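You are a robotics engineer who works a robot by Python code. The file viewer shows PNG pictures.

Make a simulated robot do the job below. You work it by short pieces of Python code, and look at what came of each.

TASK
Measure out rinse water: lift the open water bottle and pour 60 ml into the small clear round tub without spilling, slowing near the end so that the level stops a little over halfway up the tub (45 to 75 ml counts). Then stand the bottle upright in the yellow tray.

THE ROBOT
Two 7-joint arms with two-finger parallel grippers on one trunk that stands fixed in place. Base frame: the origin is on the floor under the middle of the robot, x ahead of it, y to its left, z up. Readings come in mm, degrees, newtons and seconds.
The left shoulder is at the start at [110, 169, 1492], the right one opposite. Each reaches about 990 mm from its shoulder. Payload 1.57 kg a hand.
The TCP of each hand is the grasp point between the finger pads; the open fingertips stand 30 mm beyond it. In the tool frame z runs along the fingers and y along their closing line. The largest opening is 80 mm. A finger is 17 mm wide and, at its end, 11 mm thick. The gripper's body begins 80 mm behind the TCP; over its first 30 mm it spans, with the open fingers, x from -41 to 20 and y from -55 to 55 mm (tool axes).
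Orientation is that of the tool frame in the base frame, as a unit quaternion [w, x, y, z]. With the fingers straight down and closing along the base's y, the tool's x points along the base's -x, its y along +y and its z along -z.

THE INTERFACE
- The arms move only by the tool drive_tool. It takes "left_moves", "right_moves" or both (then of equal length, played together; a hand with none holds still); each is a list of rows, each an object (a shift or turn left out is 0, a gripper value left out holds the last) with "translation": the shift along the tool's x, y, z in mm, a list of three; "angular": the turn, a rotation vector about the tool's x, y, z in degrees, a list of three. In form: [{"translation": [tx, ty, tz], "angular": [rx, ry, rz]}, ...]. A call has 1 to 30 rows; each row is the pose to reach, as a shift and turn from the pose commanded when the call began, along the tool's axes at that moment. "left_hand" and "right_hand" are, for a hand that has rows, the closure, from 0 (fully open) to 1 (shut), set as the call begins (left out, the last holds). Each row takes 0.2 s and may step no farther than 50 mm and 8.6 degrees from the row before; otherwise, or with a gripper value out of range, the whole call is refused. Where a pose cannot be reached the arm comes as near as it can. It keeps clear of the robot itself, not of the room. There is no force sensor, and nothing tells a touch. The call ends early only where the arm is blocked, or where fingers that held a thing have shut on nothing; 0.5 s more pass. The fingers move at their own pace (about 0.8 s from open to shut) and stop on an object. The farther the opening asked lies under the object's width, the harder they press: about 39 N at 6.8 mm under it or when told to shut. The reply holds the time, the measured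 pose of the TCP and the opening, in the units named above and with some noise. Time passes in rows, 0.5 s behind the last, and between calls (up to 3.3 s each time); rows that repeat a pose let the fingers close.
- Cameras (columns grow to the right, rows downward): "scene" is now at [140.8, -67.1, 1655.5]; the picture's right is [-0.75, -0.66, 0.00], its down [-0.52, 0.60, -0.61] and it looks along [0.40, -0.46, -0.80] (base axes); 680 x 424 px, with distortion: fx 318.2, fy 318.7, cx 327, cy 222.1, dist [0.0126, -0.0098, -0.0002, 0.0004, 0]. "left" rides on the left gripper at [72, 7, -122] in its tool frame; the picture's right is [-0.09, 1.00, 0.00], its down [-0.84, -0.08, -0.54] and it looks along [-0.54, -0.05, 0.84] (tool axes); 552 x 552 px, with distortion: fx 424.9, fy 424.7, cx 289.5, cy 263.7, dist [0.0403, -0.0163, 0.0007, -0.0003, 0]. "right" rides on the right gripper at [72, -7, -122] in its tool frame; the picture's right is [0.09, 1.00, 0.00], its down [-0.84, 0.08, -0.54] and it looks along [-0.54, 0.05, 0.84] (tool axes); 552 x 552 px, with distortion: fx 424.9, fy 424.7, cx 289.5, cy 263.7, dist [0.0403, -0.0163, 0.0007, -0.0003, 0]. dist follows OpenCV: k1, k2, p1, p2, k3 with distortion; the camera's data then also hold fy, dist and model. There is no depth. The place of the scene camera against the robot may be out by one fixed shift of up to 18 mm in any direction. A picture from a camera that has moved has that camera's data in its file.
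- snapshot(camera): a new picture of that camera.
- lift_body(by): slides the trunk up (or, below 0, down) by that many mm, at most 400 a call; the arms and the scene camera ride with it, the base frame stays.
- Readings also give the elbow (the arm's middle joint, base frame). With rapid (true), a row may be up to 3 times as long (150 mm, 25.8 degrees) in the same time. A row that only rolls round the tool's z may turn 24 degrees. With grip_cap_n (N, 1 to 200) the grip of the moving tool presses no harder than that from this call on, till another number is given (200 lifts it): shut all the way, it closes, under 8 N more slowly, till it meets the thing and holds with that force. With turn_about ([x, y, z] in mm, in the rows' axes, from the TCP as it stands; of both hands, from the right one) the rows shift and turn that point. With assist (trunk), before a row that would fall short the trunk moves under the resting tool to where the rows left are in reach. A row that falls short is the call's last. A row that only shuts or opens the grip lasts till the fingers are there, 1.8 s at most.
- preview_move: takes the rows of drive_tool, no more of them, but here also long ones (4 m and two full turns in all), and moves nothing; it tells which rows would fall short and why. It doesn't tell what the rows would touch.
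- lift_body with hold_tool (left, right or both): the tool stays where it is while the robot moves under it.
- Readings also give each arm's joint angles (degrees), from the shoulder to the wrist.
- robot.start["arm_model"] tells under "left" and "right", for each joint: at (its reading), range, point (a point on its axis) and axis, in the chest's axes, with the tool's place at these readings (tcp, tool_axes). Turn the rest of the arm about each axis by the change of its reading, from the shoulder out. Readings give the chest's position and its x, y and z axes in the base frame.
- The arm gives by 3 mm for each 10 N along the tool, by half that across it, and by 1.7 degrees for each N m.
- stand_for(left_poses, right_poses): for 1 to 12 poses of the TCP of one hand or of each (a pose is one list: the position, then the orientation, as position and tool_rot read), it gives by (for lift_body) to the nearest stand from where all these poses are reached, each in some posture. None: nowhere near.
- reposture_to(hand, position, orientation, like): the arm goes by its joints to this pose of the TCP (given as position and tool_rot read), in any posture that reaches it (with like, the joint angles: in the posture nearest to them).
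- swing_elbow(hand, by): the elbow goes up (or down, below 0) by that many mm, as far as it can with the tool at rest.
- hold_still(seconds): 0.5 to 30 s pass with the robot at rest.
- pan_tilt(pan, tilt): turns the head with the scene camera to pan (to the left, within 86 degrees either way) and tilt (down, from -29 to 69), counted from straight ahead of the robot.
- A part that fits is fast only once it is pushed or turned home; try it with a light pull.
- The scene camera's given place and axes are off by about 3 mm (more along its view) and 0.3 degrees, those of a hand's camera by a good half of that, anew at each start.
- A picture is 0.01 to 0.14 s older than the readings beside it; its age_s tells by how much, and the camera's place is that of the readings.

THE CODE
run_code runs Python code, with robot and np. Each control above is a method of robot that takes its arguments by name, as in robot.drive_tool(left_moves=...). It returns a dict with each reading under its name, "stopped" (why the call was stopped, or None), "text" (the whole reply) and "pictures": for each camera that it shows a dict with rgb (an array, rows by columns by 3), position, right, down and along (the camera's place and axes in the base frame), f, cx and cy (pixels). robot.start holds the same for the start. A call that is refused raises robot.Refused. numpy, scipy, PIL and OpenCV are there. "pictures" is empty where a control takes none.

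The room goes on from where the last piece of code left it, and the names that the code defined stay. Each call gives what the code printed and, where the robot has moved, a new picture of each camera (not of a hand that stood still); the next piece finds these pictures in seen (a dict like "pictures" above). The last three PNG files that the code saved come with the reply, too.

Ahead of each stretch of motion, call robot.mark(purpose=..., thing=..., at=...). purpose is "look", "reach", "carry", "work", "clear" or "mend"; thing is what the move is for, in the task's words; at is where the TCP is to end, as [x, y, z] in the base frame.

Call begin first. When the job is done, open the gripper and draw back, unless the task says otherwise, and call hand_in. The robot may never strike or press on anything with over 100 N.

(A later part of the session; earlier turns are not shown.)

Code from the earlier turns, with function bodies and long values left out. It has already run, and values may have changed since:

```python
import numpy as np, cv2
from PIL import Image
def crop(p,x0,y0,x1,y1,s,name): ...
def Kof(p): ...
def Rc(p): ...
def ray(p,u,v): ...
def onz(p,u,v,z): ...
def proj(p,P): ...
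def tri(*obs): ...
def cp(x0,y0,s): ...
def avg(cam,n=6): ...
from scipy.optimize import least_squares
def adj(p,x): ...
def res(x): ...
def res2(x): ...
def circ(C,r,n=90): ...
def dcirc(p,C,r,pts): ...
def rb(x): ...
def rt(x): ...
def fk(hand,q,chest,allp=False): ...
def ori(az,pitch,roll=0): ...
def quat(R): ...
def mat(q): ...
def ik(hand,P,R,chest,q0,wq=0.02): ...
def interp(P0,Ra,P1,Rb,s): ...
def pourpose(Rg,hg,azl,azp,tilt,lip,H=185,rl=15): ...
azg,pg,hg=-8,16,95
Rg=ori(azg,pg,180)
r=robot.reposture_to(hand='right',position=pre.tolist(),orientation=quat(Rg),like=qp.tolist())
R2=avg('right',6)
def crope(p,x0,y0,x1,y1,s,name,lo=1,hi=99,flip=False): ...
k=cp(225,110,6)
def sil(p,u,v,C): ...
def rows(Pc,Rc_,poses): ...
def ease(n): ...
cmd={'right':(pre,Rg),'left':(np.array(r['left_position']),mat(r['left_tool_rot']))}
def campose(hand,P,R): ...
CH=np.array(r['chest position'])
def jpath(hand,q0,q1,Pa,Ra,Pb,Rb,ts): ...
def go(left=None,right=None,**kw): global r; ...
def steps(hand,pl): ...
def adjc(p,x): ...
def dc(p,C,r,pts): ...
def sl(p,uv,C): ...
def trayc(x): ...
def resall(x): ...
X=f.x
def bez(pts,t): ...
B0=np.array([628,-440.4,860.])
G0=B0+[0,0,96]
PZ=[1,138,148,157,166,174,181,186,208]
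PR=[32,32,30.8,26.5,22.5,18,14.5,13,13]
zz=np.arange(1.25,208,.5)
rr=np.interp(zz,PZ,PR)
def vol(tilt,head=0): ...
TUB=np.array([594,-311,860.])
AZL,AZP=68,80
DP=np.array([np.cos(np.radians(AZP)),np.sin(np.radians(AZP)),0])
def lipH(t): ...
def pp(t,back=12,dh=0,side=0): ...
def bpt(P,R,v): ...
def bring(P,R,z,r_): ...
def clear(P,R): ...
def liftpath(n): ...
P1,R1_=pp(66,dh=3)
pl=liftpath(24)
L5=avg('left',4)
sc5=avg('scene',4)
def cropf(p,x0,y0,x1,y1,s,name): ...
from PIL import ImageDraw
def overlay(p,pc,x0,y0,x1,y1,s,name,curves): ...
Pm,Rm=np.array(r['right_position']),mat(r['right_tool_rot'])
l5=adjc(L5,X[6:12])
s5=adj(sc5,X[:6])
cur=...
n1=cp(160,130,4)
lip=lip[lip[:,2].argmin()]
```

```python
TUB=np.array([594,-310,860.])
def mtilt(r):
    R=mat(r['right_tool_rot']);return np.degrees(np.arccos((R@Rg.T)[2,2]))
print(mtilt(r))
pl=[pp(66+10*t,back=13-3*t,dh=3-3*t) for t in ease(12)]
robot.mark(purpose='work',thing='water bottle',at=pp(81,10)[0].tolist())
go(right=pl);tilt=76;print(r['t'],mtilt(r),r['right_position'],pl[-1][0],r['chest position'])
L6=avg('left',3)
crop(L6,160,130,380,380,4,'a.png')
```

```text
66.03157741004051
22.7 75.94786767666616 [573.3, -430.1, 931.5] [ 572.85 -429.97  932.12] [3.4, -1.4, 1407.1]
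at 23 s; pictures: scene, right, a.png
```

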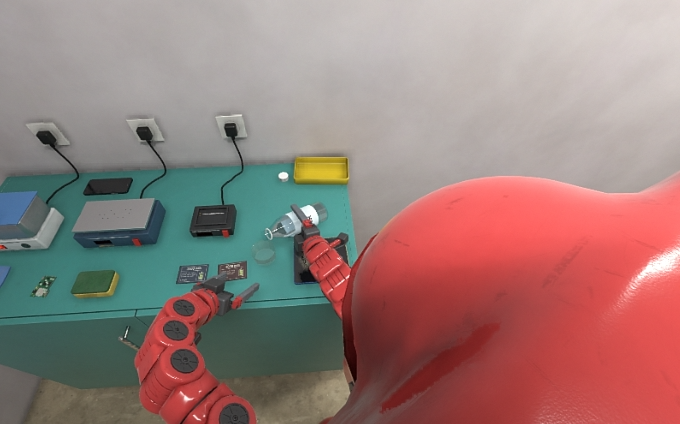

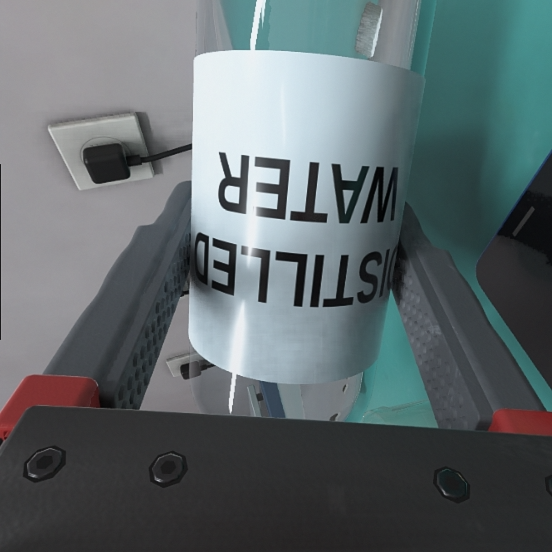

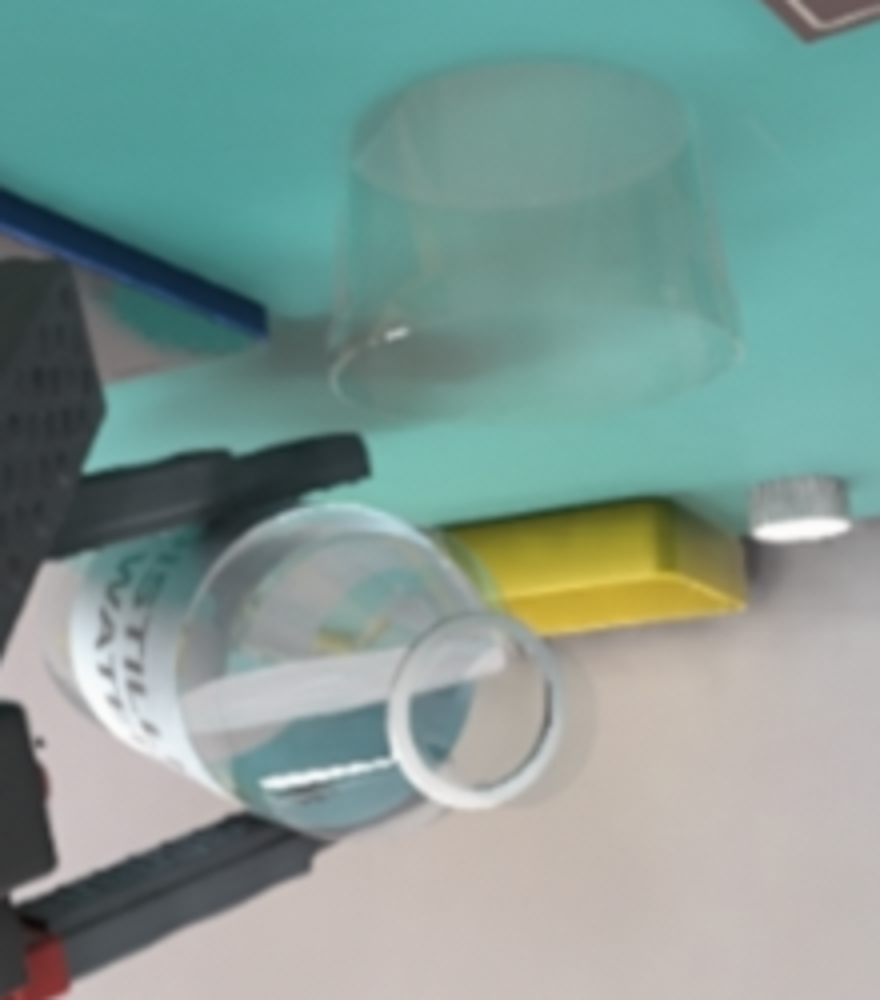

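```python
def tip(t1,n,back=10):
    global tilt
    go(right=[pp(tilt+(t1-tilt)*t,back) for t in np.arange(1,n+1)/n]);tilt=t1;print(r['t'],round(mtilt(r),2),r['right_position'])
def film(n,name):
    ps=[robot.snapshot(camera='left') for i in range(n)];print([p.get('t') for p in ps]);ps=[p['pictures']['left'] for p in ps]
    A=np.hstack([p['rgb'][135:340,230:355][::-1,::-1] for p in ps]);Image.fromarray(A).resize((A.shape[1]*4,A.shape[0]*4),Image.BICUBIC).save(name);return ps
tip(79,10);ps=film(3,'a.png')
```

```text
25.7 78.96 [572.7, -431.2, 930.8]
[None, None, None]
at 26 s; pictures: scene, a.png
```

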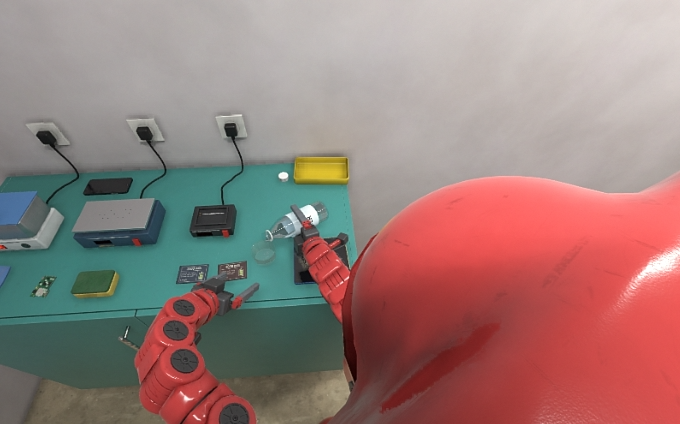

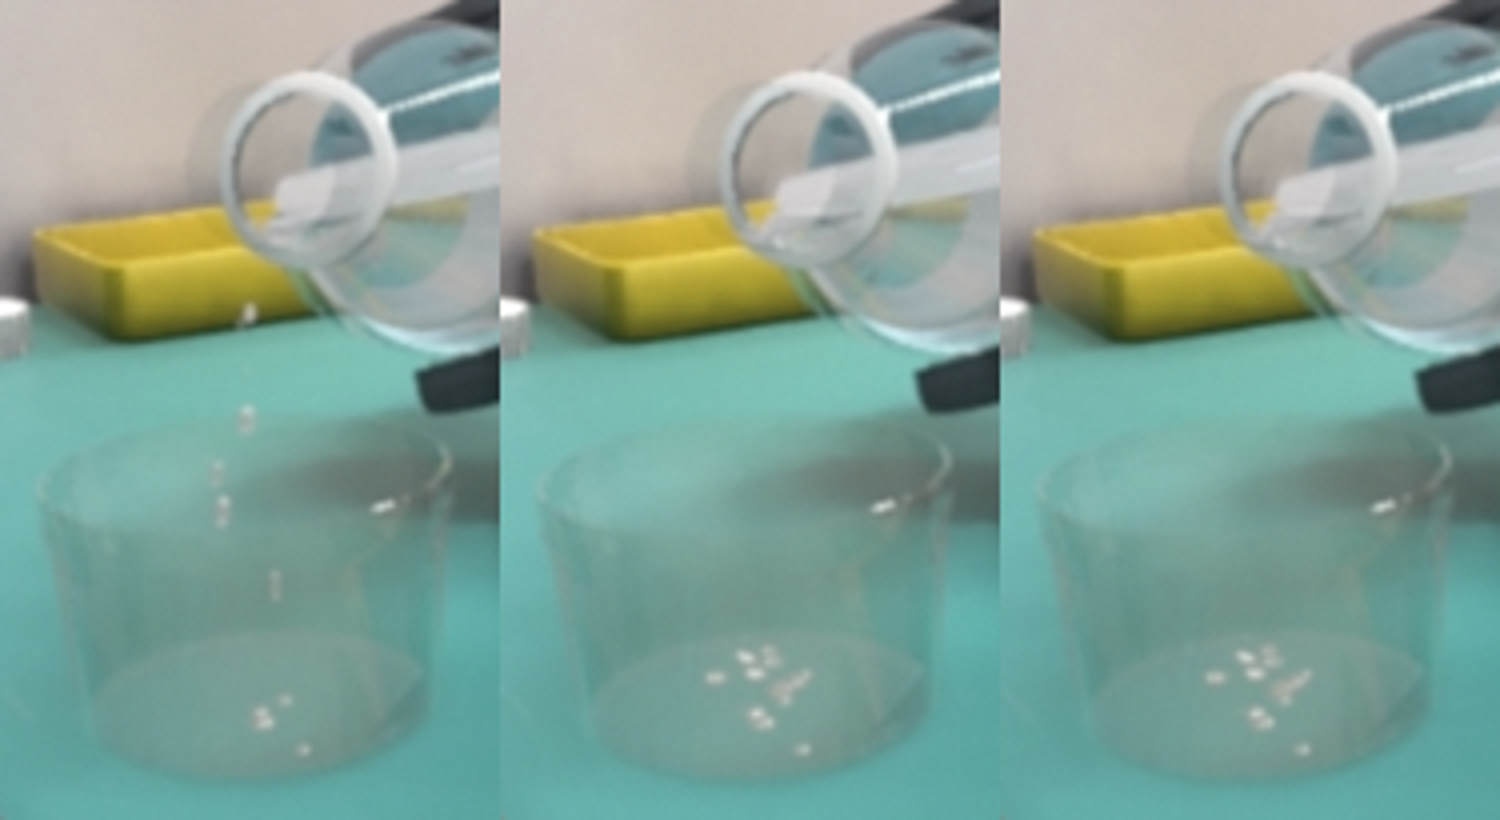

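```python
tip(80.6,8);ps=film(3,'a.png');ps=film(3,'b.png')
```

```text
28.1 80.64 [573.1, -432.0, 929.1]
[None, None, None]
[None, None, None]
at 31 s; pictures: scene, a.png, b.png
```

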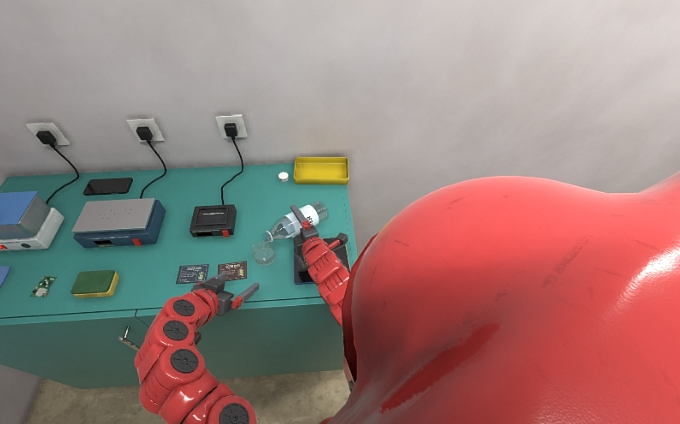

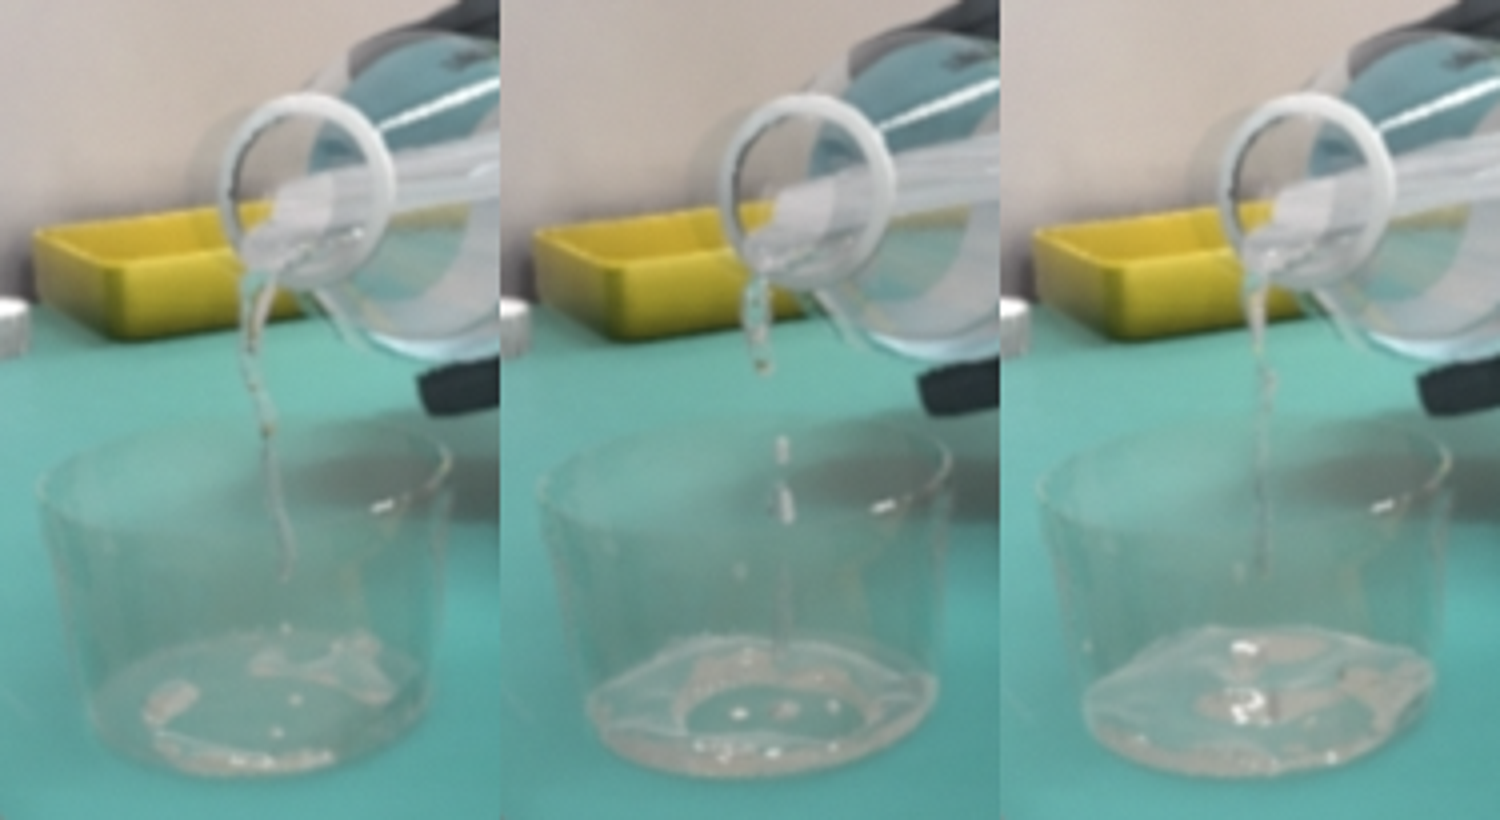

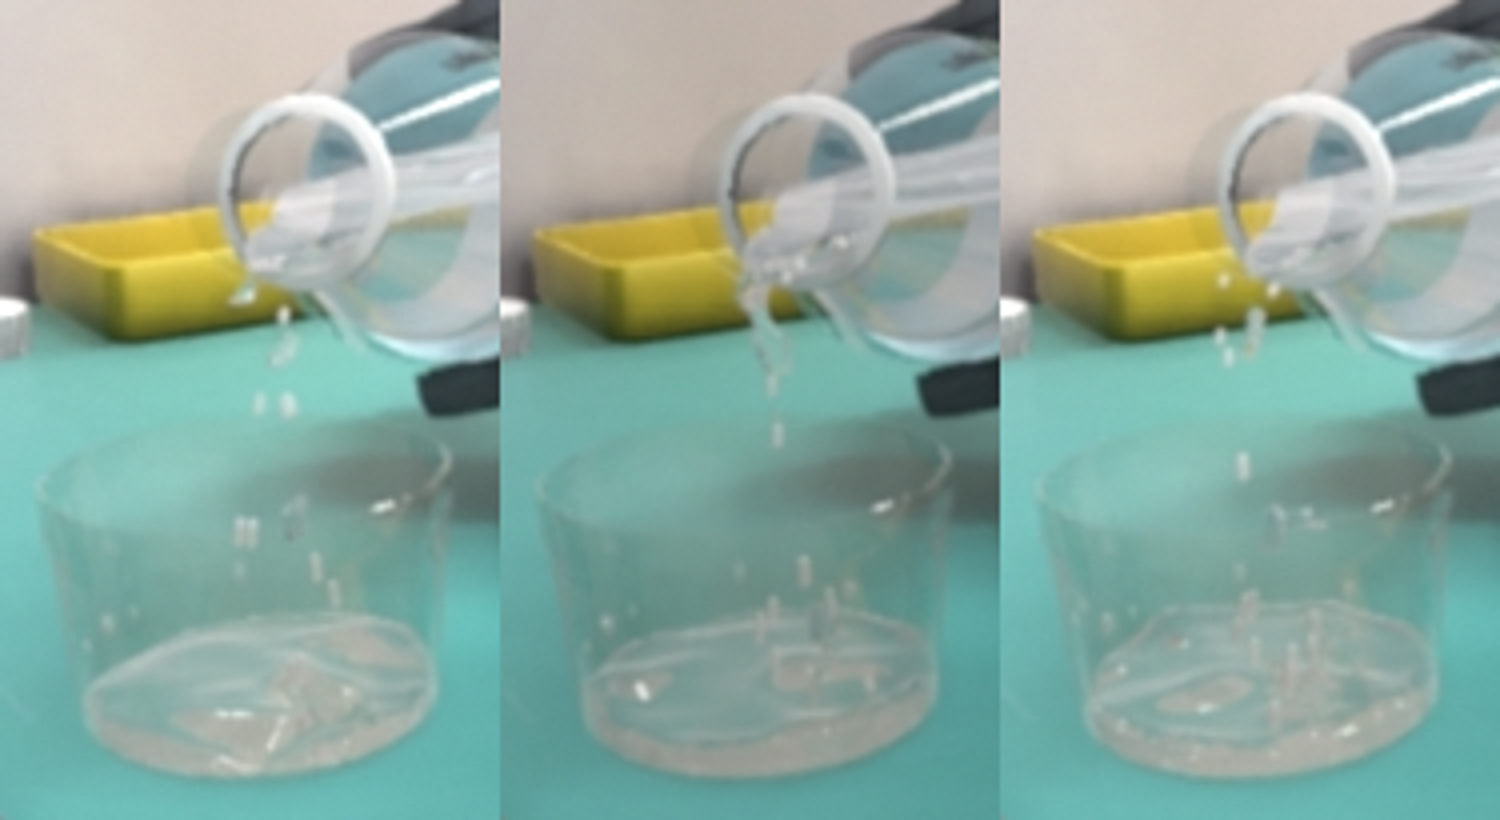

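```python
n2=cp(225,135,7)
def rt2(x):
    X_,Y_,r1,r2,z=x;G=lambda L:[np.array(n2(*P)) for P in L]
    return np.r_[dc(l5,[X_,Y_,861.5],r1,G([(158,215),(300,96),(480,68),(650,92),(754,175),(650,280),(420,337),(240,302)])),dc(l5,[X_,Y_,z],r2,G([(128,635),(237,550),(500,500),(740,515),(832,585),(680,675),(440,712),(230,697)]))]
tf=least_squares(rt2,[594,-310,28,33,903]).x;print(tf)
def tubr(h_): return tf[2]-.5+(tf[3]-tf[2])*h_/(tf[4]-861.5)
def tubv(h_): a_,b_=tubr(0),tubr(h_);return np.pi*h_*(a_*a_+a_*b_+b_*b_)/3000
for h_ in(0,5,10,15,18,21,23,25,28,tf[4]-861.5):
    Q=proj(l5,circ([tf[0],tf[1],861.5+h_],tubr(h_)));print(round(h_),round(tubv(h_)),'near y',round((339.5-Q[:,1].min())*4),'far y',round((339.5-Q[:,1].max())*4))
tip(81.4,5);ps=film(3,'a.png')
```

```text
[ 594.98 -310.18   28.84   33.09  901.84]
0 0 near y 777 far y 634
5 13 near y 748 far y 607
10 26 near y 718 far y 580
15 40 near y 689 far y 553
18 49 near y 671 far y 537
21 57 near y 652 far y 521
23 63 near y 640 far y 510
25 69 near y 628 far y 499
28 78 near y 610 far y 483
40 118 near y 532 far y 415
36.4 81.15 [573.4, -431.9, 929.2]
[None, None, None]
at 38 s; pictures: scene, a.png
```

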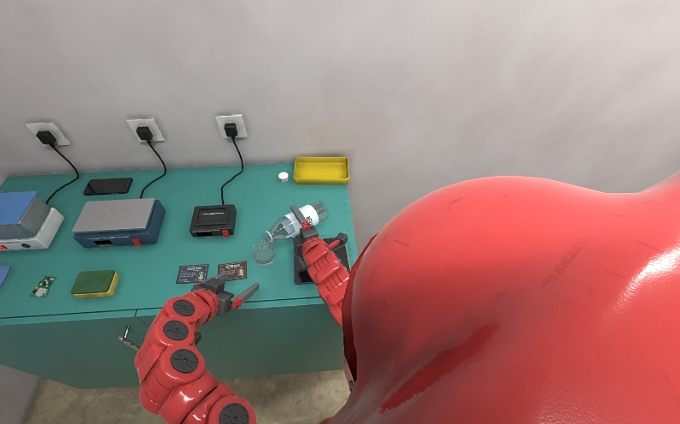

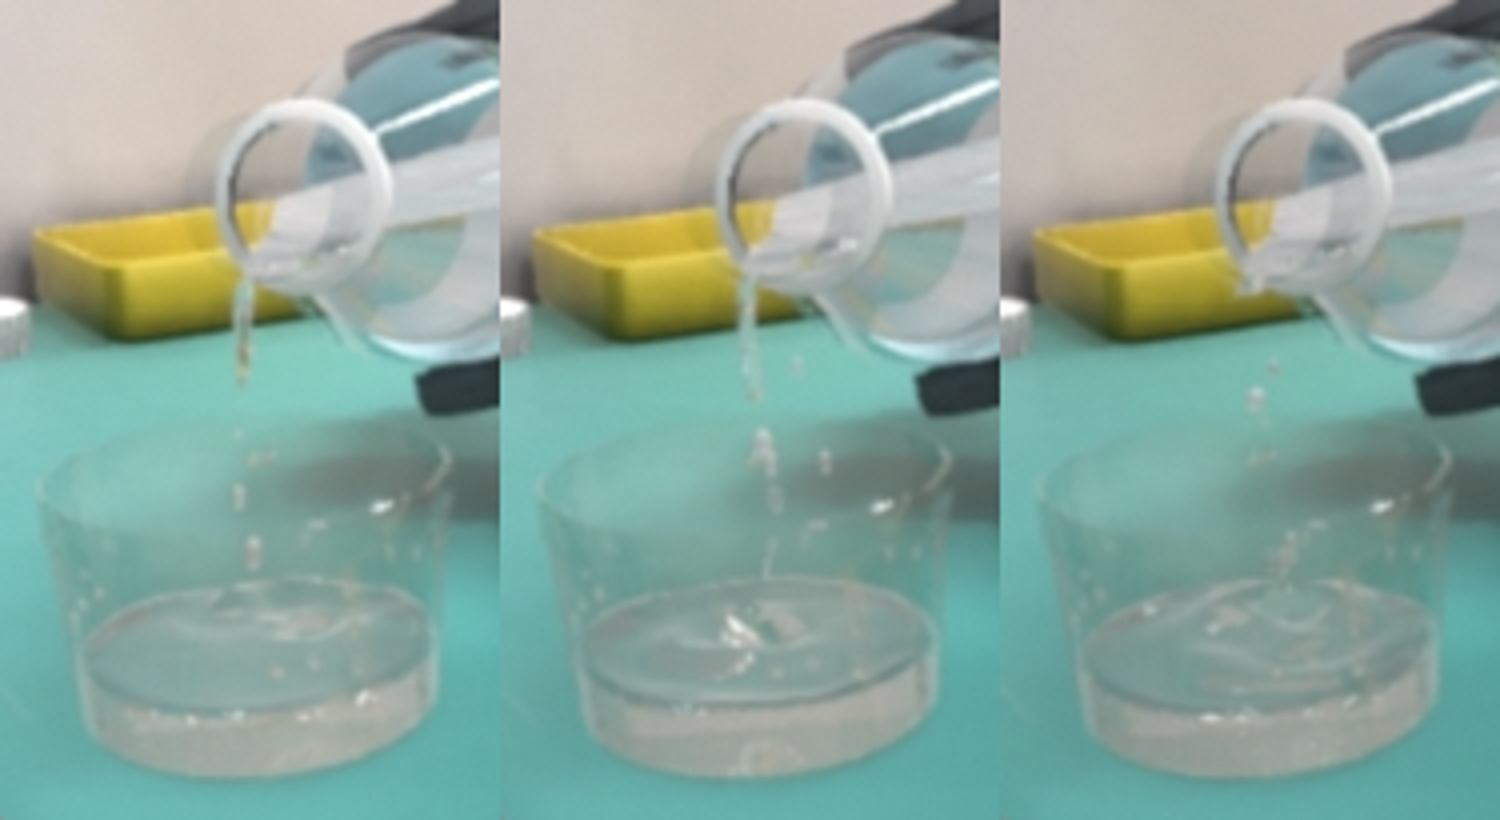

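```python
tip(82.4,6);ps=film(3,'a.png')
```

```text
43.4 82.25 [573.3, -431.0, 927.6]
[None, None, None]
at 45 s; pictures: scene, a.png
```

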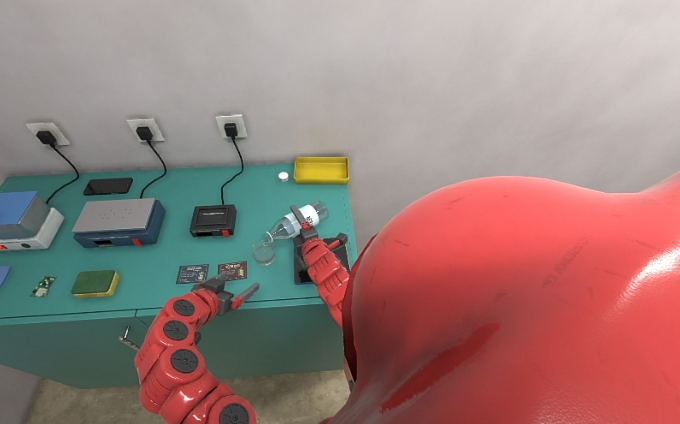

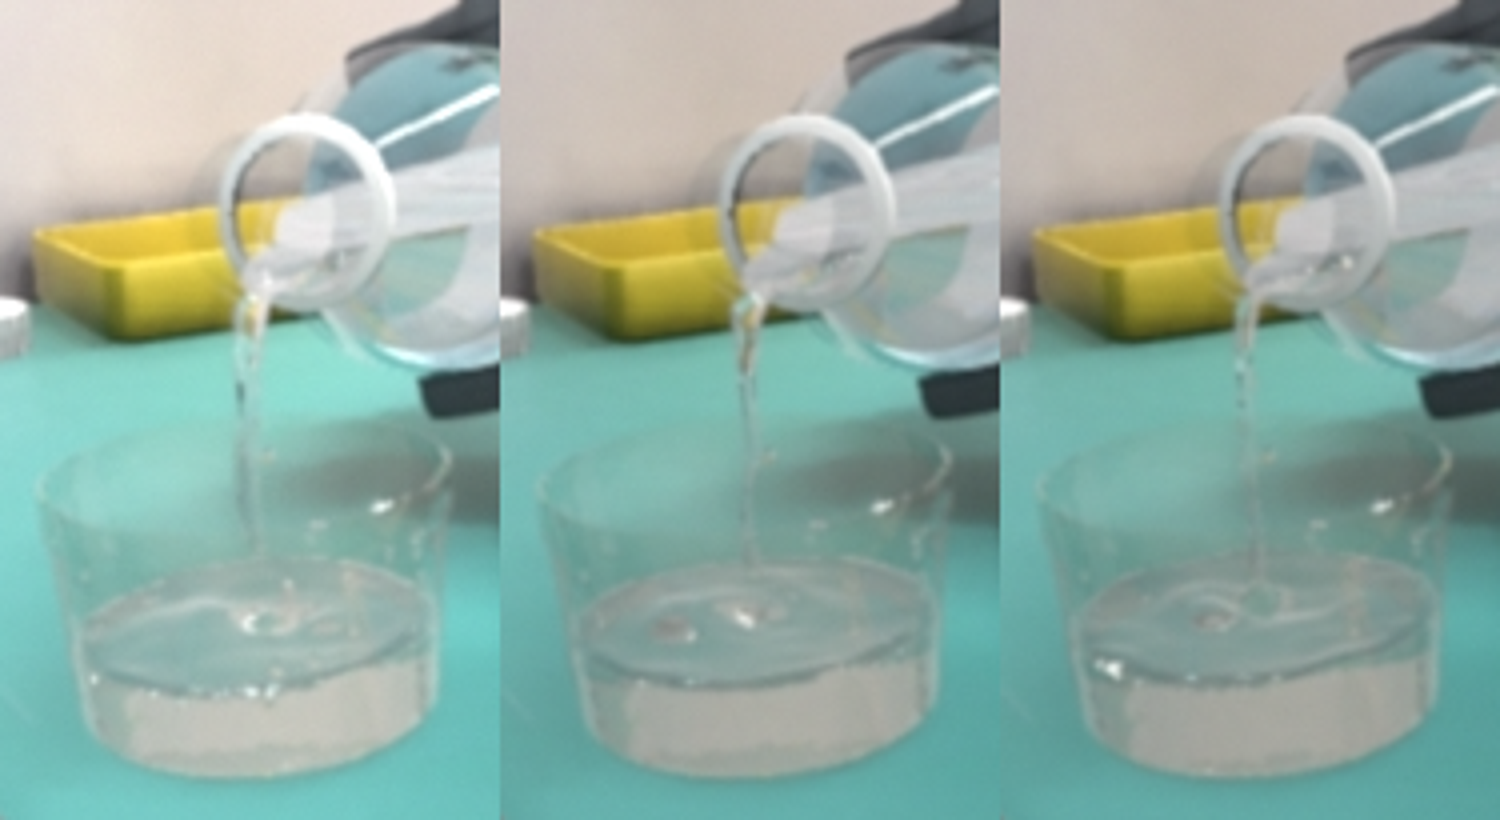

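```python
ps=film(2,'a.png')
```

```text
[None, None]
at 49 s; pictures: a.png
```

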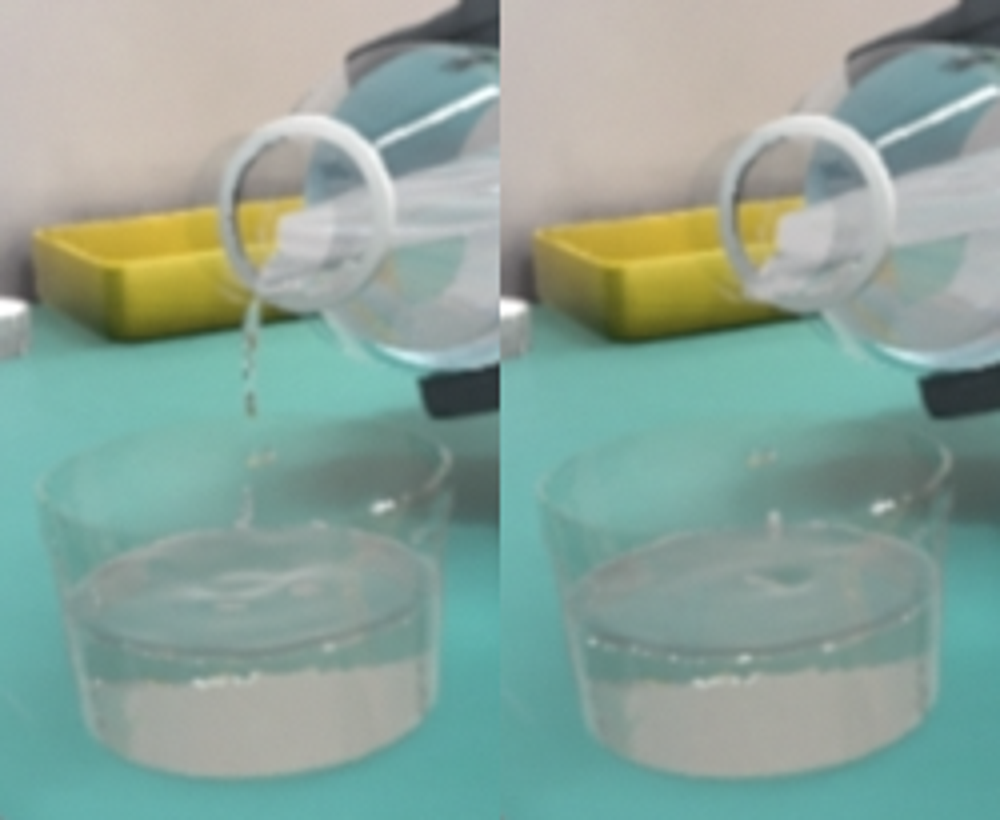

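```python
pl=[pp(82.4-14.4*t,10,dh=8*t) for t in ease(10)]
robot.mark(purpose='work',thing='water bottle',at=pl[-1][0].tolist())
go(right=pl);tilt=68;print(r['text'])
ps=film(3,'a.png')
```

```text
t: 52.4
left_position: [544.3, -183.7, 949.3]
left_tool_rot: [0.331, 0.513, 0.761, -0.22]
left_finger_gap: 79.8
left_joint angles: [0.4, 3.7, -26.8, 22.9, -10.5, -27.9, -67.4]
left_elbow: [277.0, 6.8, 1108.4]
right_position: [573.3, -427.0, 949.5]
right_tool_rot: [0.403, -0.353, 0.732, -0.42]
right_finger_gap: 65.1
right_joint angles: [18.9, -2.0, 16.2, 25.0, 14.4, -7.4, -53.2]
right_elbow: [162.4, -299.1, 1032.0]
right joints allow a turn about the tool's z of: [340.0, -200.0]
trunk travel left (down, up): [-806.0, 84.0]
chest position: [3.5, -1.4, 1407.1]
chest axes: [[1.0, 0.0, -0.0022], [0.0, 1.0, 0.0012], [0.0022, -0.0012, 1.0]]
head pan, tilt: [-48.8, 52.5]
[None, None, None]
at 52 s; pictures: scene, right, a.png
```

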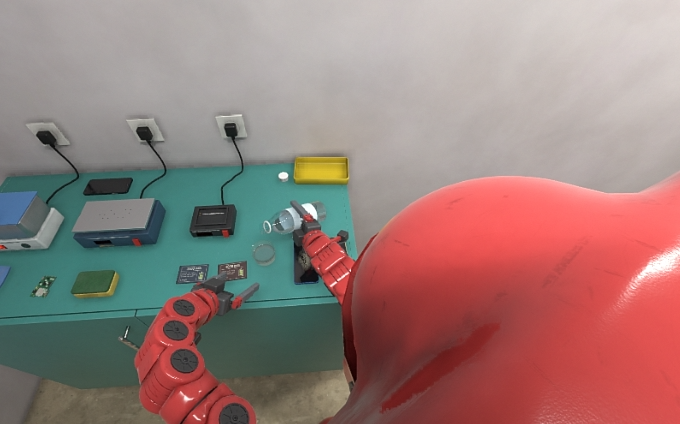

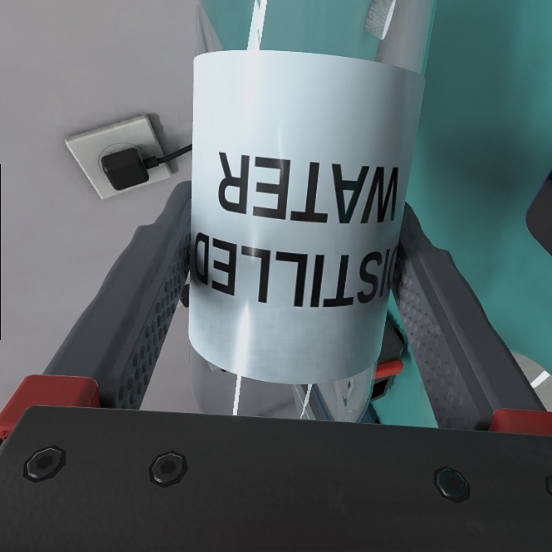

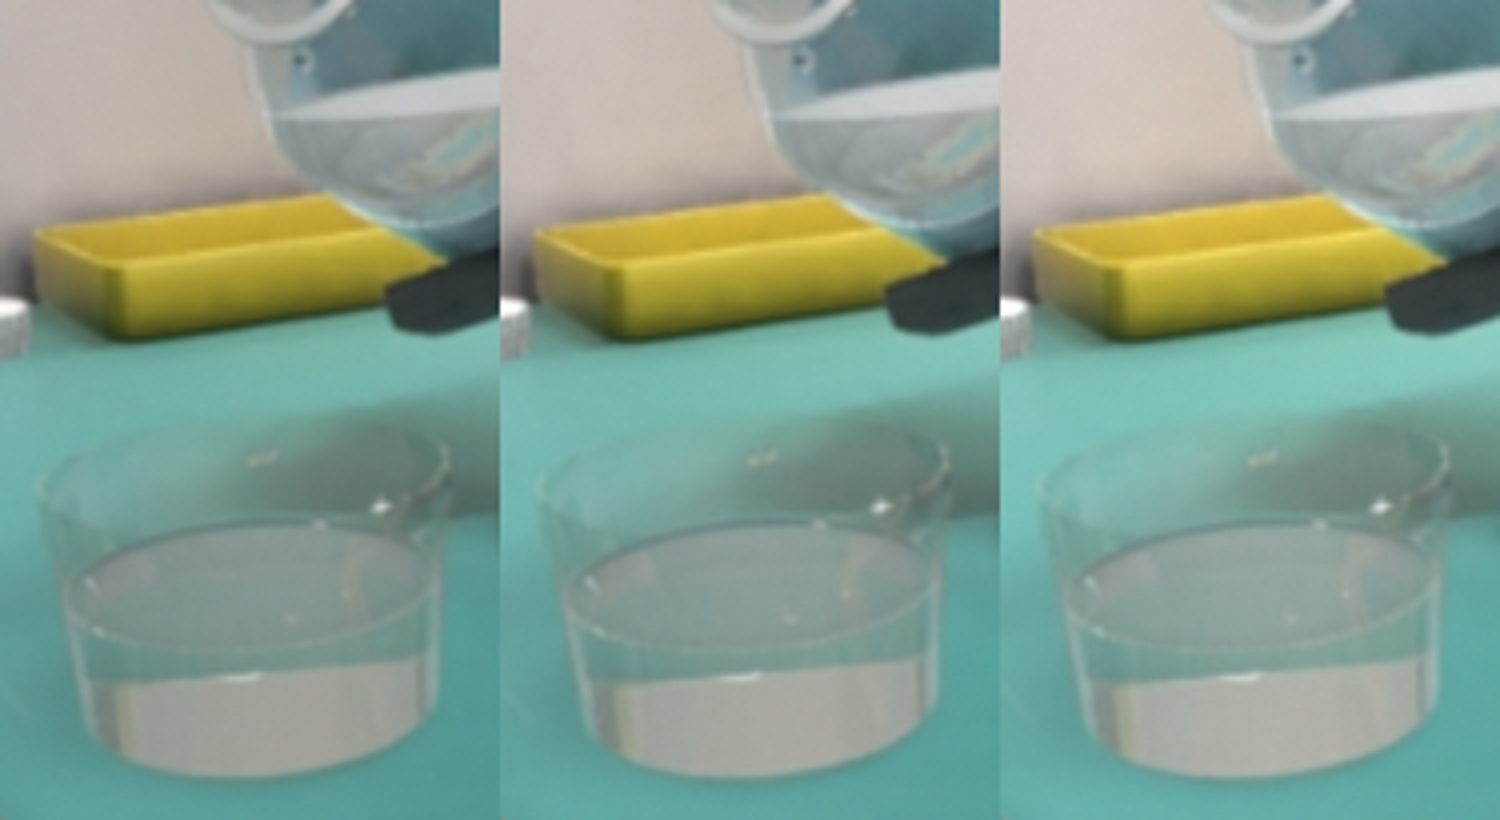

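```python
Pm,Rm=np.array(r['right_position']),mat(r['right_tool_rot']);lip=bring(Pm,Rm,208,13);lip=lip[lip[:,2].argmin()]
l7=adjc(ps[-1],X[6:12]);zl=sil(l7,354.5-275/4,339.5-119/4,bpt(Pm,Rm,[0,0,140]))[1];print('left in bottle',vol(mtilt(r),zl-lip[2]))
RT=ori(-40,pg,180);PT=np.array([696,-674.5,956+160.])
Pa,Ra=cmd['right'];n_=26
pr=[]
for t in ease(n_):
    u=min(1,t/.85);u=1-(1-u)**1.5
    pr.append((bez([Pa,Pa+[10,-30,110],PT+[-50,90,0],PT],t),interp(Pa,Ra,PT,RT,u)[1]))
print([clear(*p)[0] for p in pr],steps('right',pr))
RL2=ori(-68,52,180);PL2=np.array([560,-140,1165.])
plf=[interp(*cmd['left'],PL2,RL2,t) for t in ease(n_)]
print(robot.preview_move(right_moves=rows(*cmd['right'],pr),left_moves=rows(*cmd['left'],plf))['text'])
print(robot.stand_for(right_poses=[[696,-674.5,956]+quat(RT)])['text'])
print(ik('right',PT-[0,0,160],RT,CH-[0,0,120],np.array([37,18,2,13,5,-9,-2.])))
```

```text
left in bottle 328.16231511021
[25, 27, 31, 35, 41, 48, 56, 64, 74, 83, 93, 103, 113, 122, 131, 139, 145, 151, 154, 157, 158, 159, 160, 160, 160, 160] (np.float64(20.47457682252632), np.float64(6.019425532370264))
every row is in reach
by: -300.0
(array([ 34.8 ,  18.34,   2.43,  14.11,  -0.66, -12.53,   3.53]), np.float64(0.005357116216867772))
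at 52 s; pictures: scene
```

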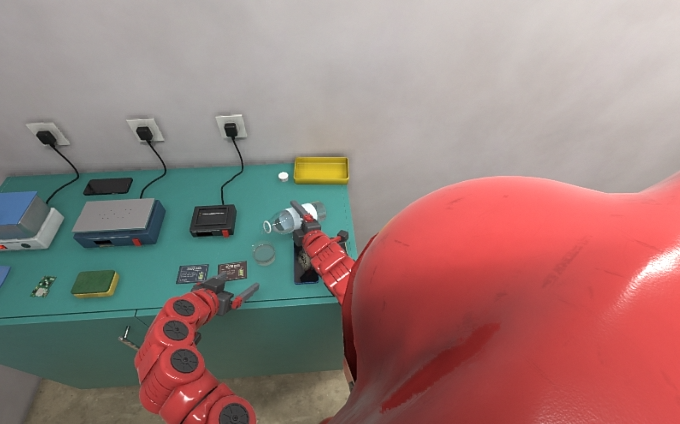

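```python
robot.mark(purpose='carry',thing='water bottle',at=[696,-674.5,958])
go(left=plf,right=pr);print(r['text'],mtilt(r))
```

```text
t: 60.3
left_position: [559.5, -139.2, 1167.4]
left_tool_rot: [0.272, 0.53, 0.782, -0.18]
left_finger_gap: 79.8
left_joint angles: [-36.1, 14.5, 30.2, 26.7, 82.6, -33.9, -6.5]
left_elbow: [417.6, 145.6, 1256.3]
right_position: [697.6, -675.8, 1115.4]
right_tool_rot: [0.566, 0.272, 0.75, -0.209]
right_finger_gap: 65.1
right_joint angles: [61.8, 16.3, -15.1, 12.3, -15.5, -9.0, -4.7]
right_elbow: [368.9, -391.6, 1158.7]
left joints allow a turn about the tool's z of: [160.0, -180.0]
right joints allow a turn about the tool's z of: [170.0, -350.0]
trunk travel left (down, up): [-806.0, 84.0]
chest position: [4.0, -2.9, 1404.6]
chest axes: [[1.0, 0.0, -0.0031], [0.0001, 1.0, 0.0016], [0.0031, -0.0016, 1.0]]
head pan, tilt: [-48.8, 52.5] 0.3768346184447651
at 60 s; pictures: scene, right, left
```

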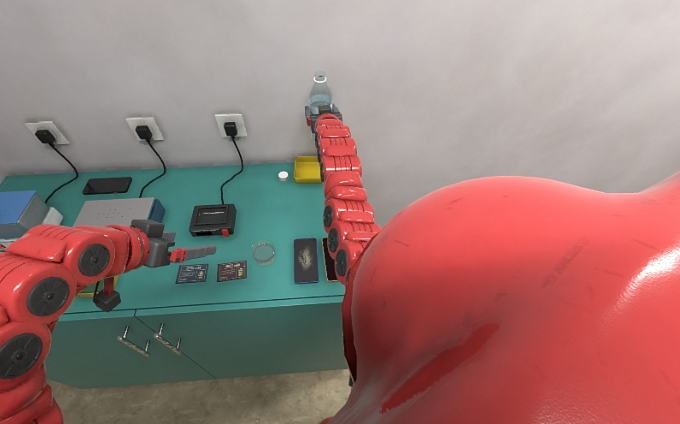

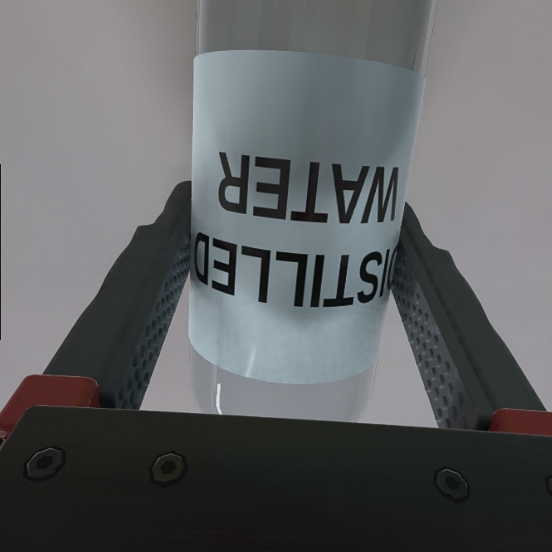

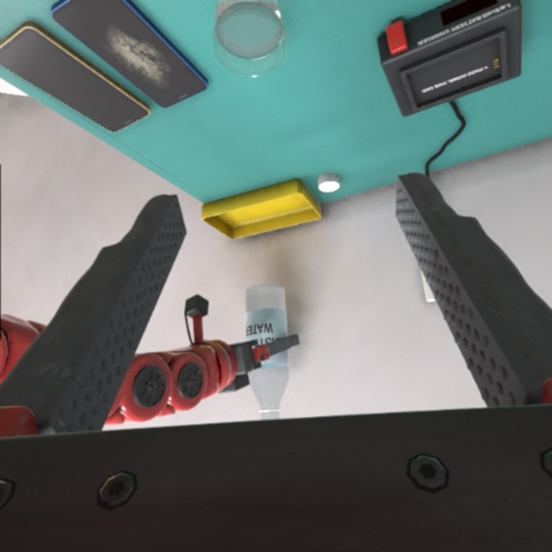

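```python
L8=avg('left',3);Pm,Rm=np.array(r['right_position']),mat(r['right_tool_rot'])
T=trayc(X[32:38]);edge=np.vstack([np.linspace(T[i],T[(i+1)%4],10) for i in range(4)])
overlay(L8,adjc(L8,X[6:12]),185,165,345,330,6,'a.png',[edge,bring(Pm,Rm,1.5,32),circ([Pm[0],Pm[1],863],33,30)])
robot.mark(purpose='carry',thing='water bottle',at=[696,-674.5,958])
r=robot.lift_body(by=-115);print(r['text'])
L9=avg('left',3);Pm,Rm=np.array(r['right_position']),mat(r['right_tool_rot'])
overlay(L9,adjc(L9,X[6:12]),175,215,355,380,6,'b.png',[edge,bring(Pm,Rm,1.5,32)])
```

```text
t: 62.4
left_position: [558.5, -139.0, 1052.8]
left_tool_rot: [0.271, 0.531, 0.782, -0.181]
left_finger_gap: 79.8
left_joint angles: [-34.9, 14.4, 28.8, 26.9, 80.7, -34.2, -6.5]
left_elbow: [416.9, 143.9, 1138.5]
right_position: [695.0, -677.4, 1000.8]
right_tool_rot: [0.566, 0.275, 0.749, -0.207]
right_finger_gap: 65.1
right_joint angles: [61.6, 16.3, -14.7, 12.1, -14.7, -8.7, -4.5]
right_elbow: [367.3, -392.1, 1046.2]
trunk travel left (down, up): [-691.0, 199.0]
chest position: [4.6, -2.6, 1294.7]
chest axes: [[1.0, -0.0002, -0.0028], [0.0002, 1.0, 0.0015], [0.0028, -0.0015, 1.0]]
head pan, tilt: [-48.8, 52.5]
at 62 s; pictures: scene, right, left, a.png, b.png
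```

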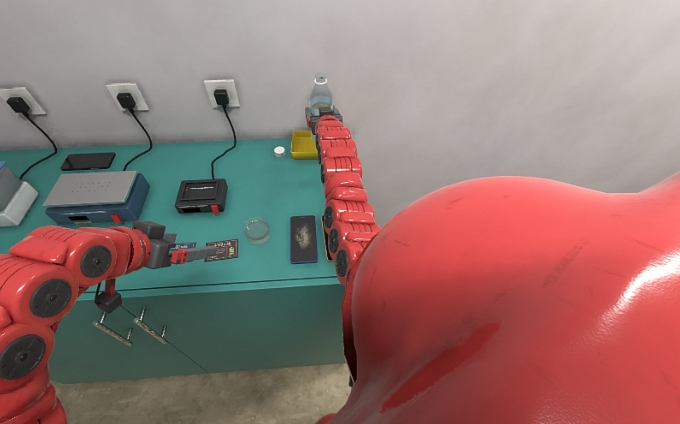

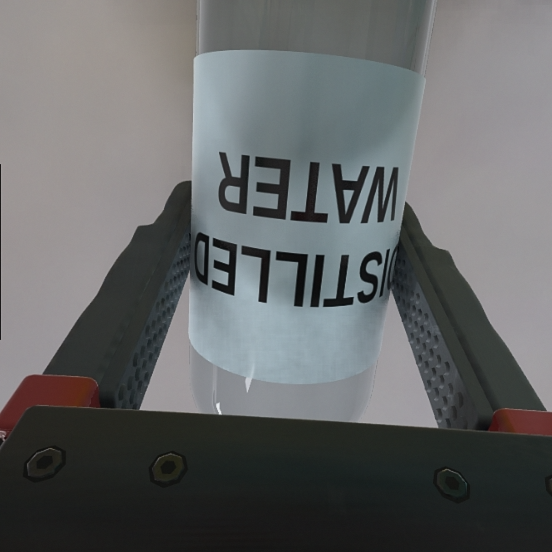

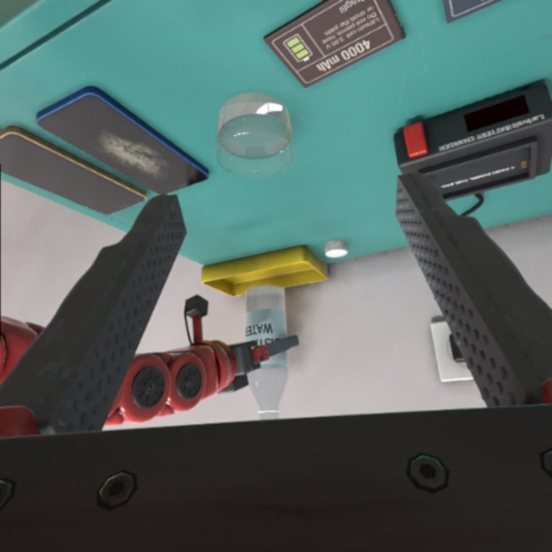

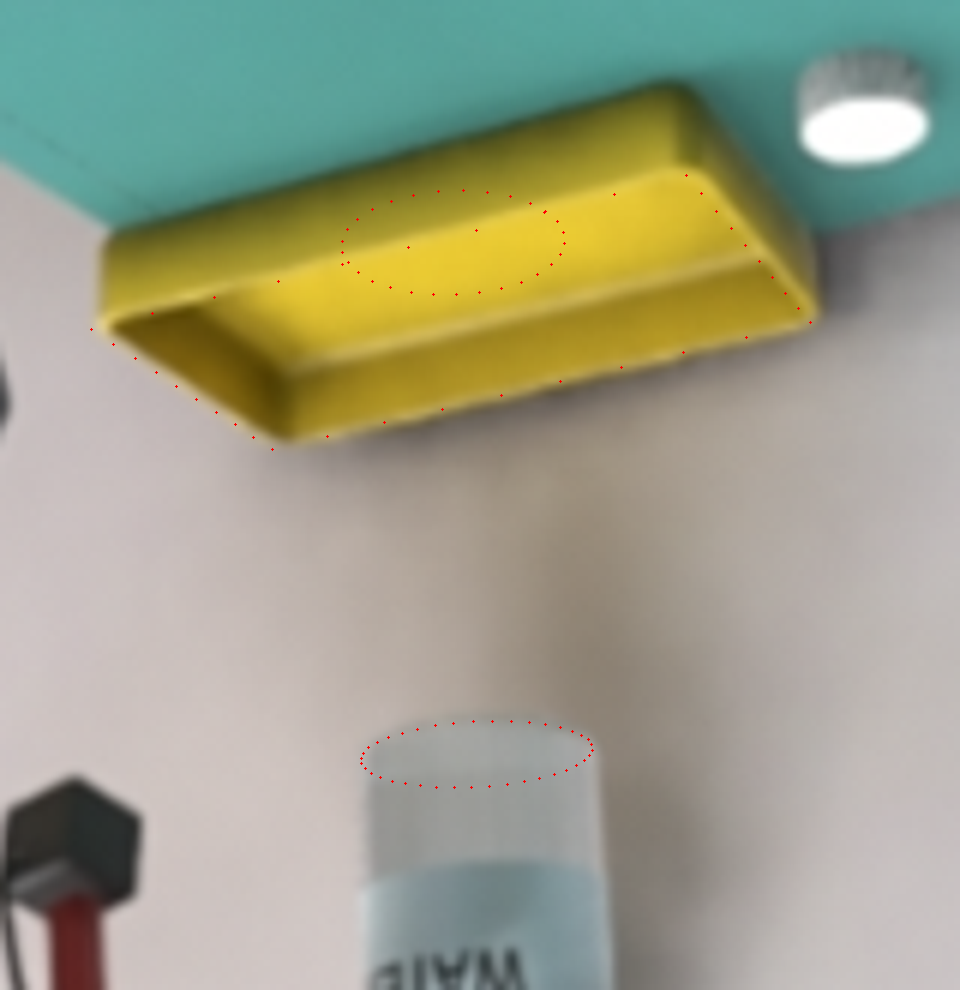

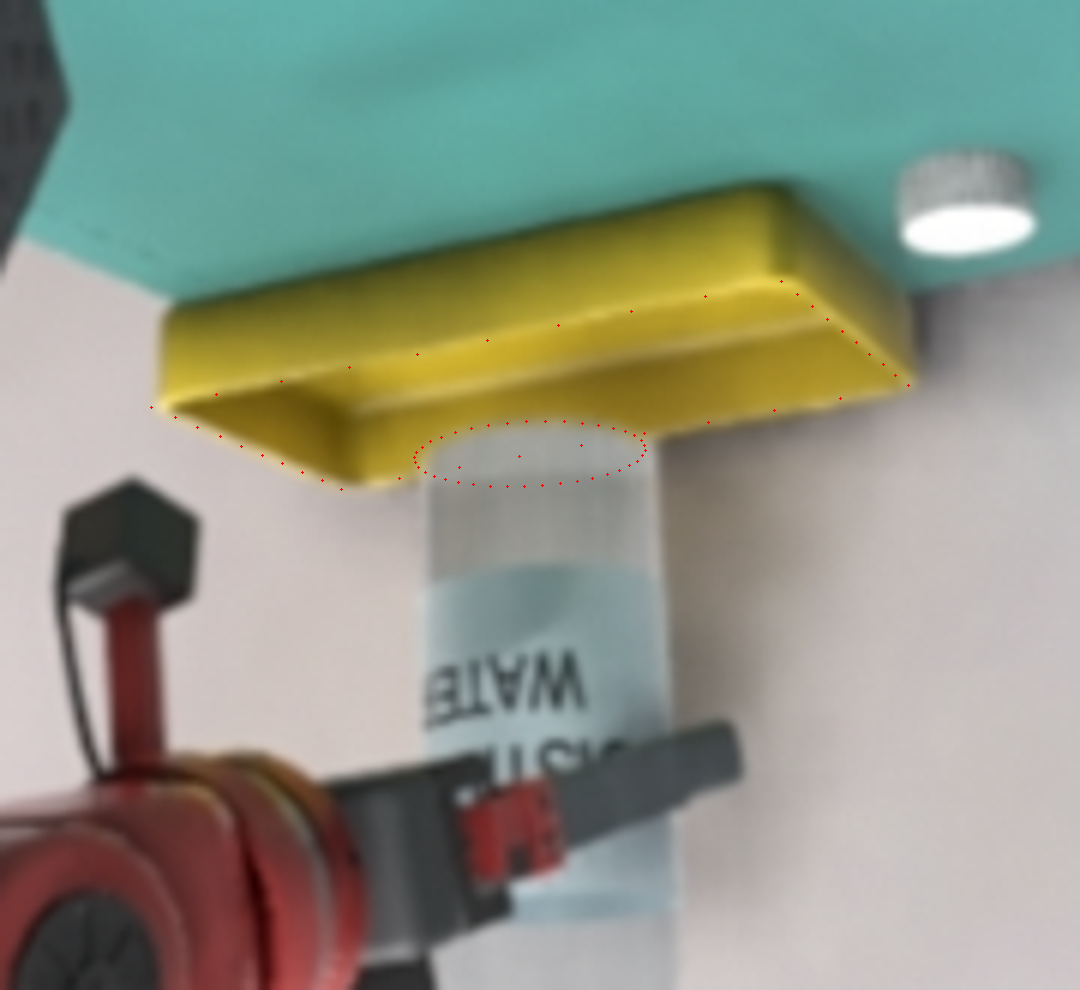

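```python
for hd in cmd: cmd[hd]=(cmd[hd][0]-[0,0,115],cmd[hd][1])
PE=np.array([696,-674.5,958.0])
pl=[interp(*cmd['right'],PE,RT,1-(1-t)**1.4) for t in ease(11)]
tx=robot.preview_move(right_moves=rows(*cmd['right'],pl))['text'];print(tx)
if tx.startswith('every'):
    go(right=pl);print(r['text'],mtilt(r))
    L10=avg('left',3);crop(L10,175,215,355,420,5,'a.png')
```

```text
every row is in reach
t: 64.7
left_position: [558.3, -138.6, 1052.6]
left_tool_rot: [0.271, 0.531, 0.782, -0.181]
left_finger_gap: 79.8
left_joint angles: [-35.0, 14.4, 28.8, 26.9, 80.6, -34.2, -6.6]
left_elbow: [416.9, 143.9, 1138.5]
right_position: [695.0, -676.2, 960.2]
right_tool_rot: [0.566, 0.275, 0.749, -0.207]
right_finger_gap: 65.1
right_joint angles: [60.2, 16.5, -12.8, 9.7, -14.7, -5.6, -1.5]
right_elbow: [359.2, -396.9, 1033.8]
right joints allow a turn about the tool's z of: [170.0, -340.0]
trunk travel left (down, up): [-691.0, 199.0]
chest position: [3.3, -2.6, 1294.6]
chest axes: [[1.0, 0.0, -0.0024], [0.0, 1.0, 0.001], [0.0024, -0.001, 1.0]]
head pan, tilt: [-48.8, 52.5] 0.14682477975147737
at 65 s; pictures: scene, right, a.png
```

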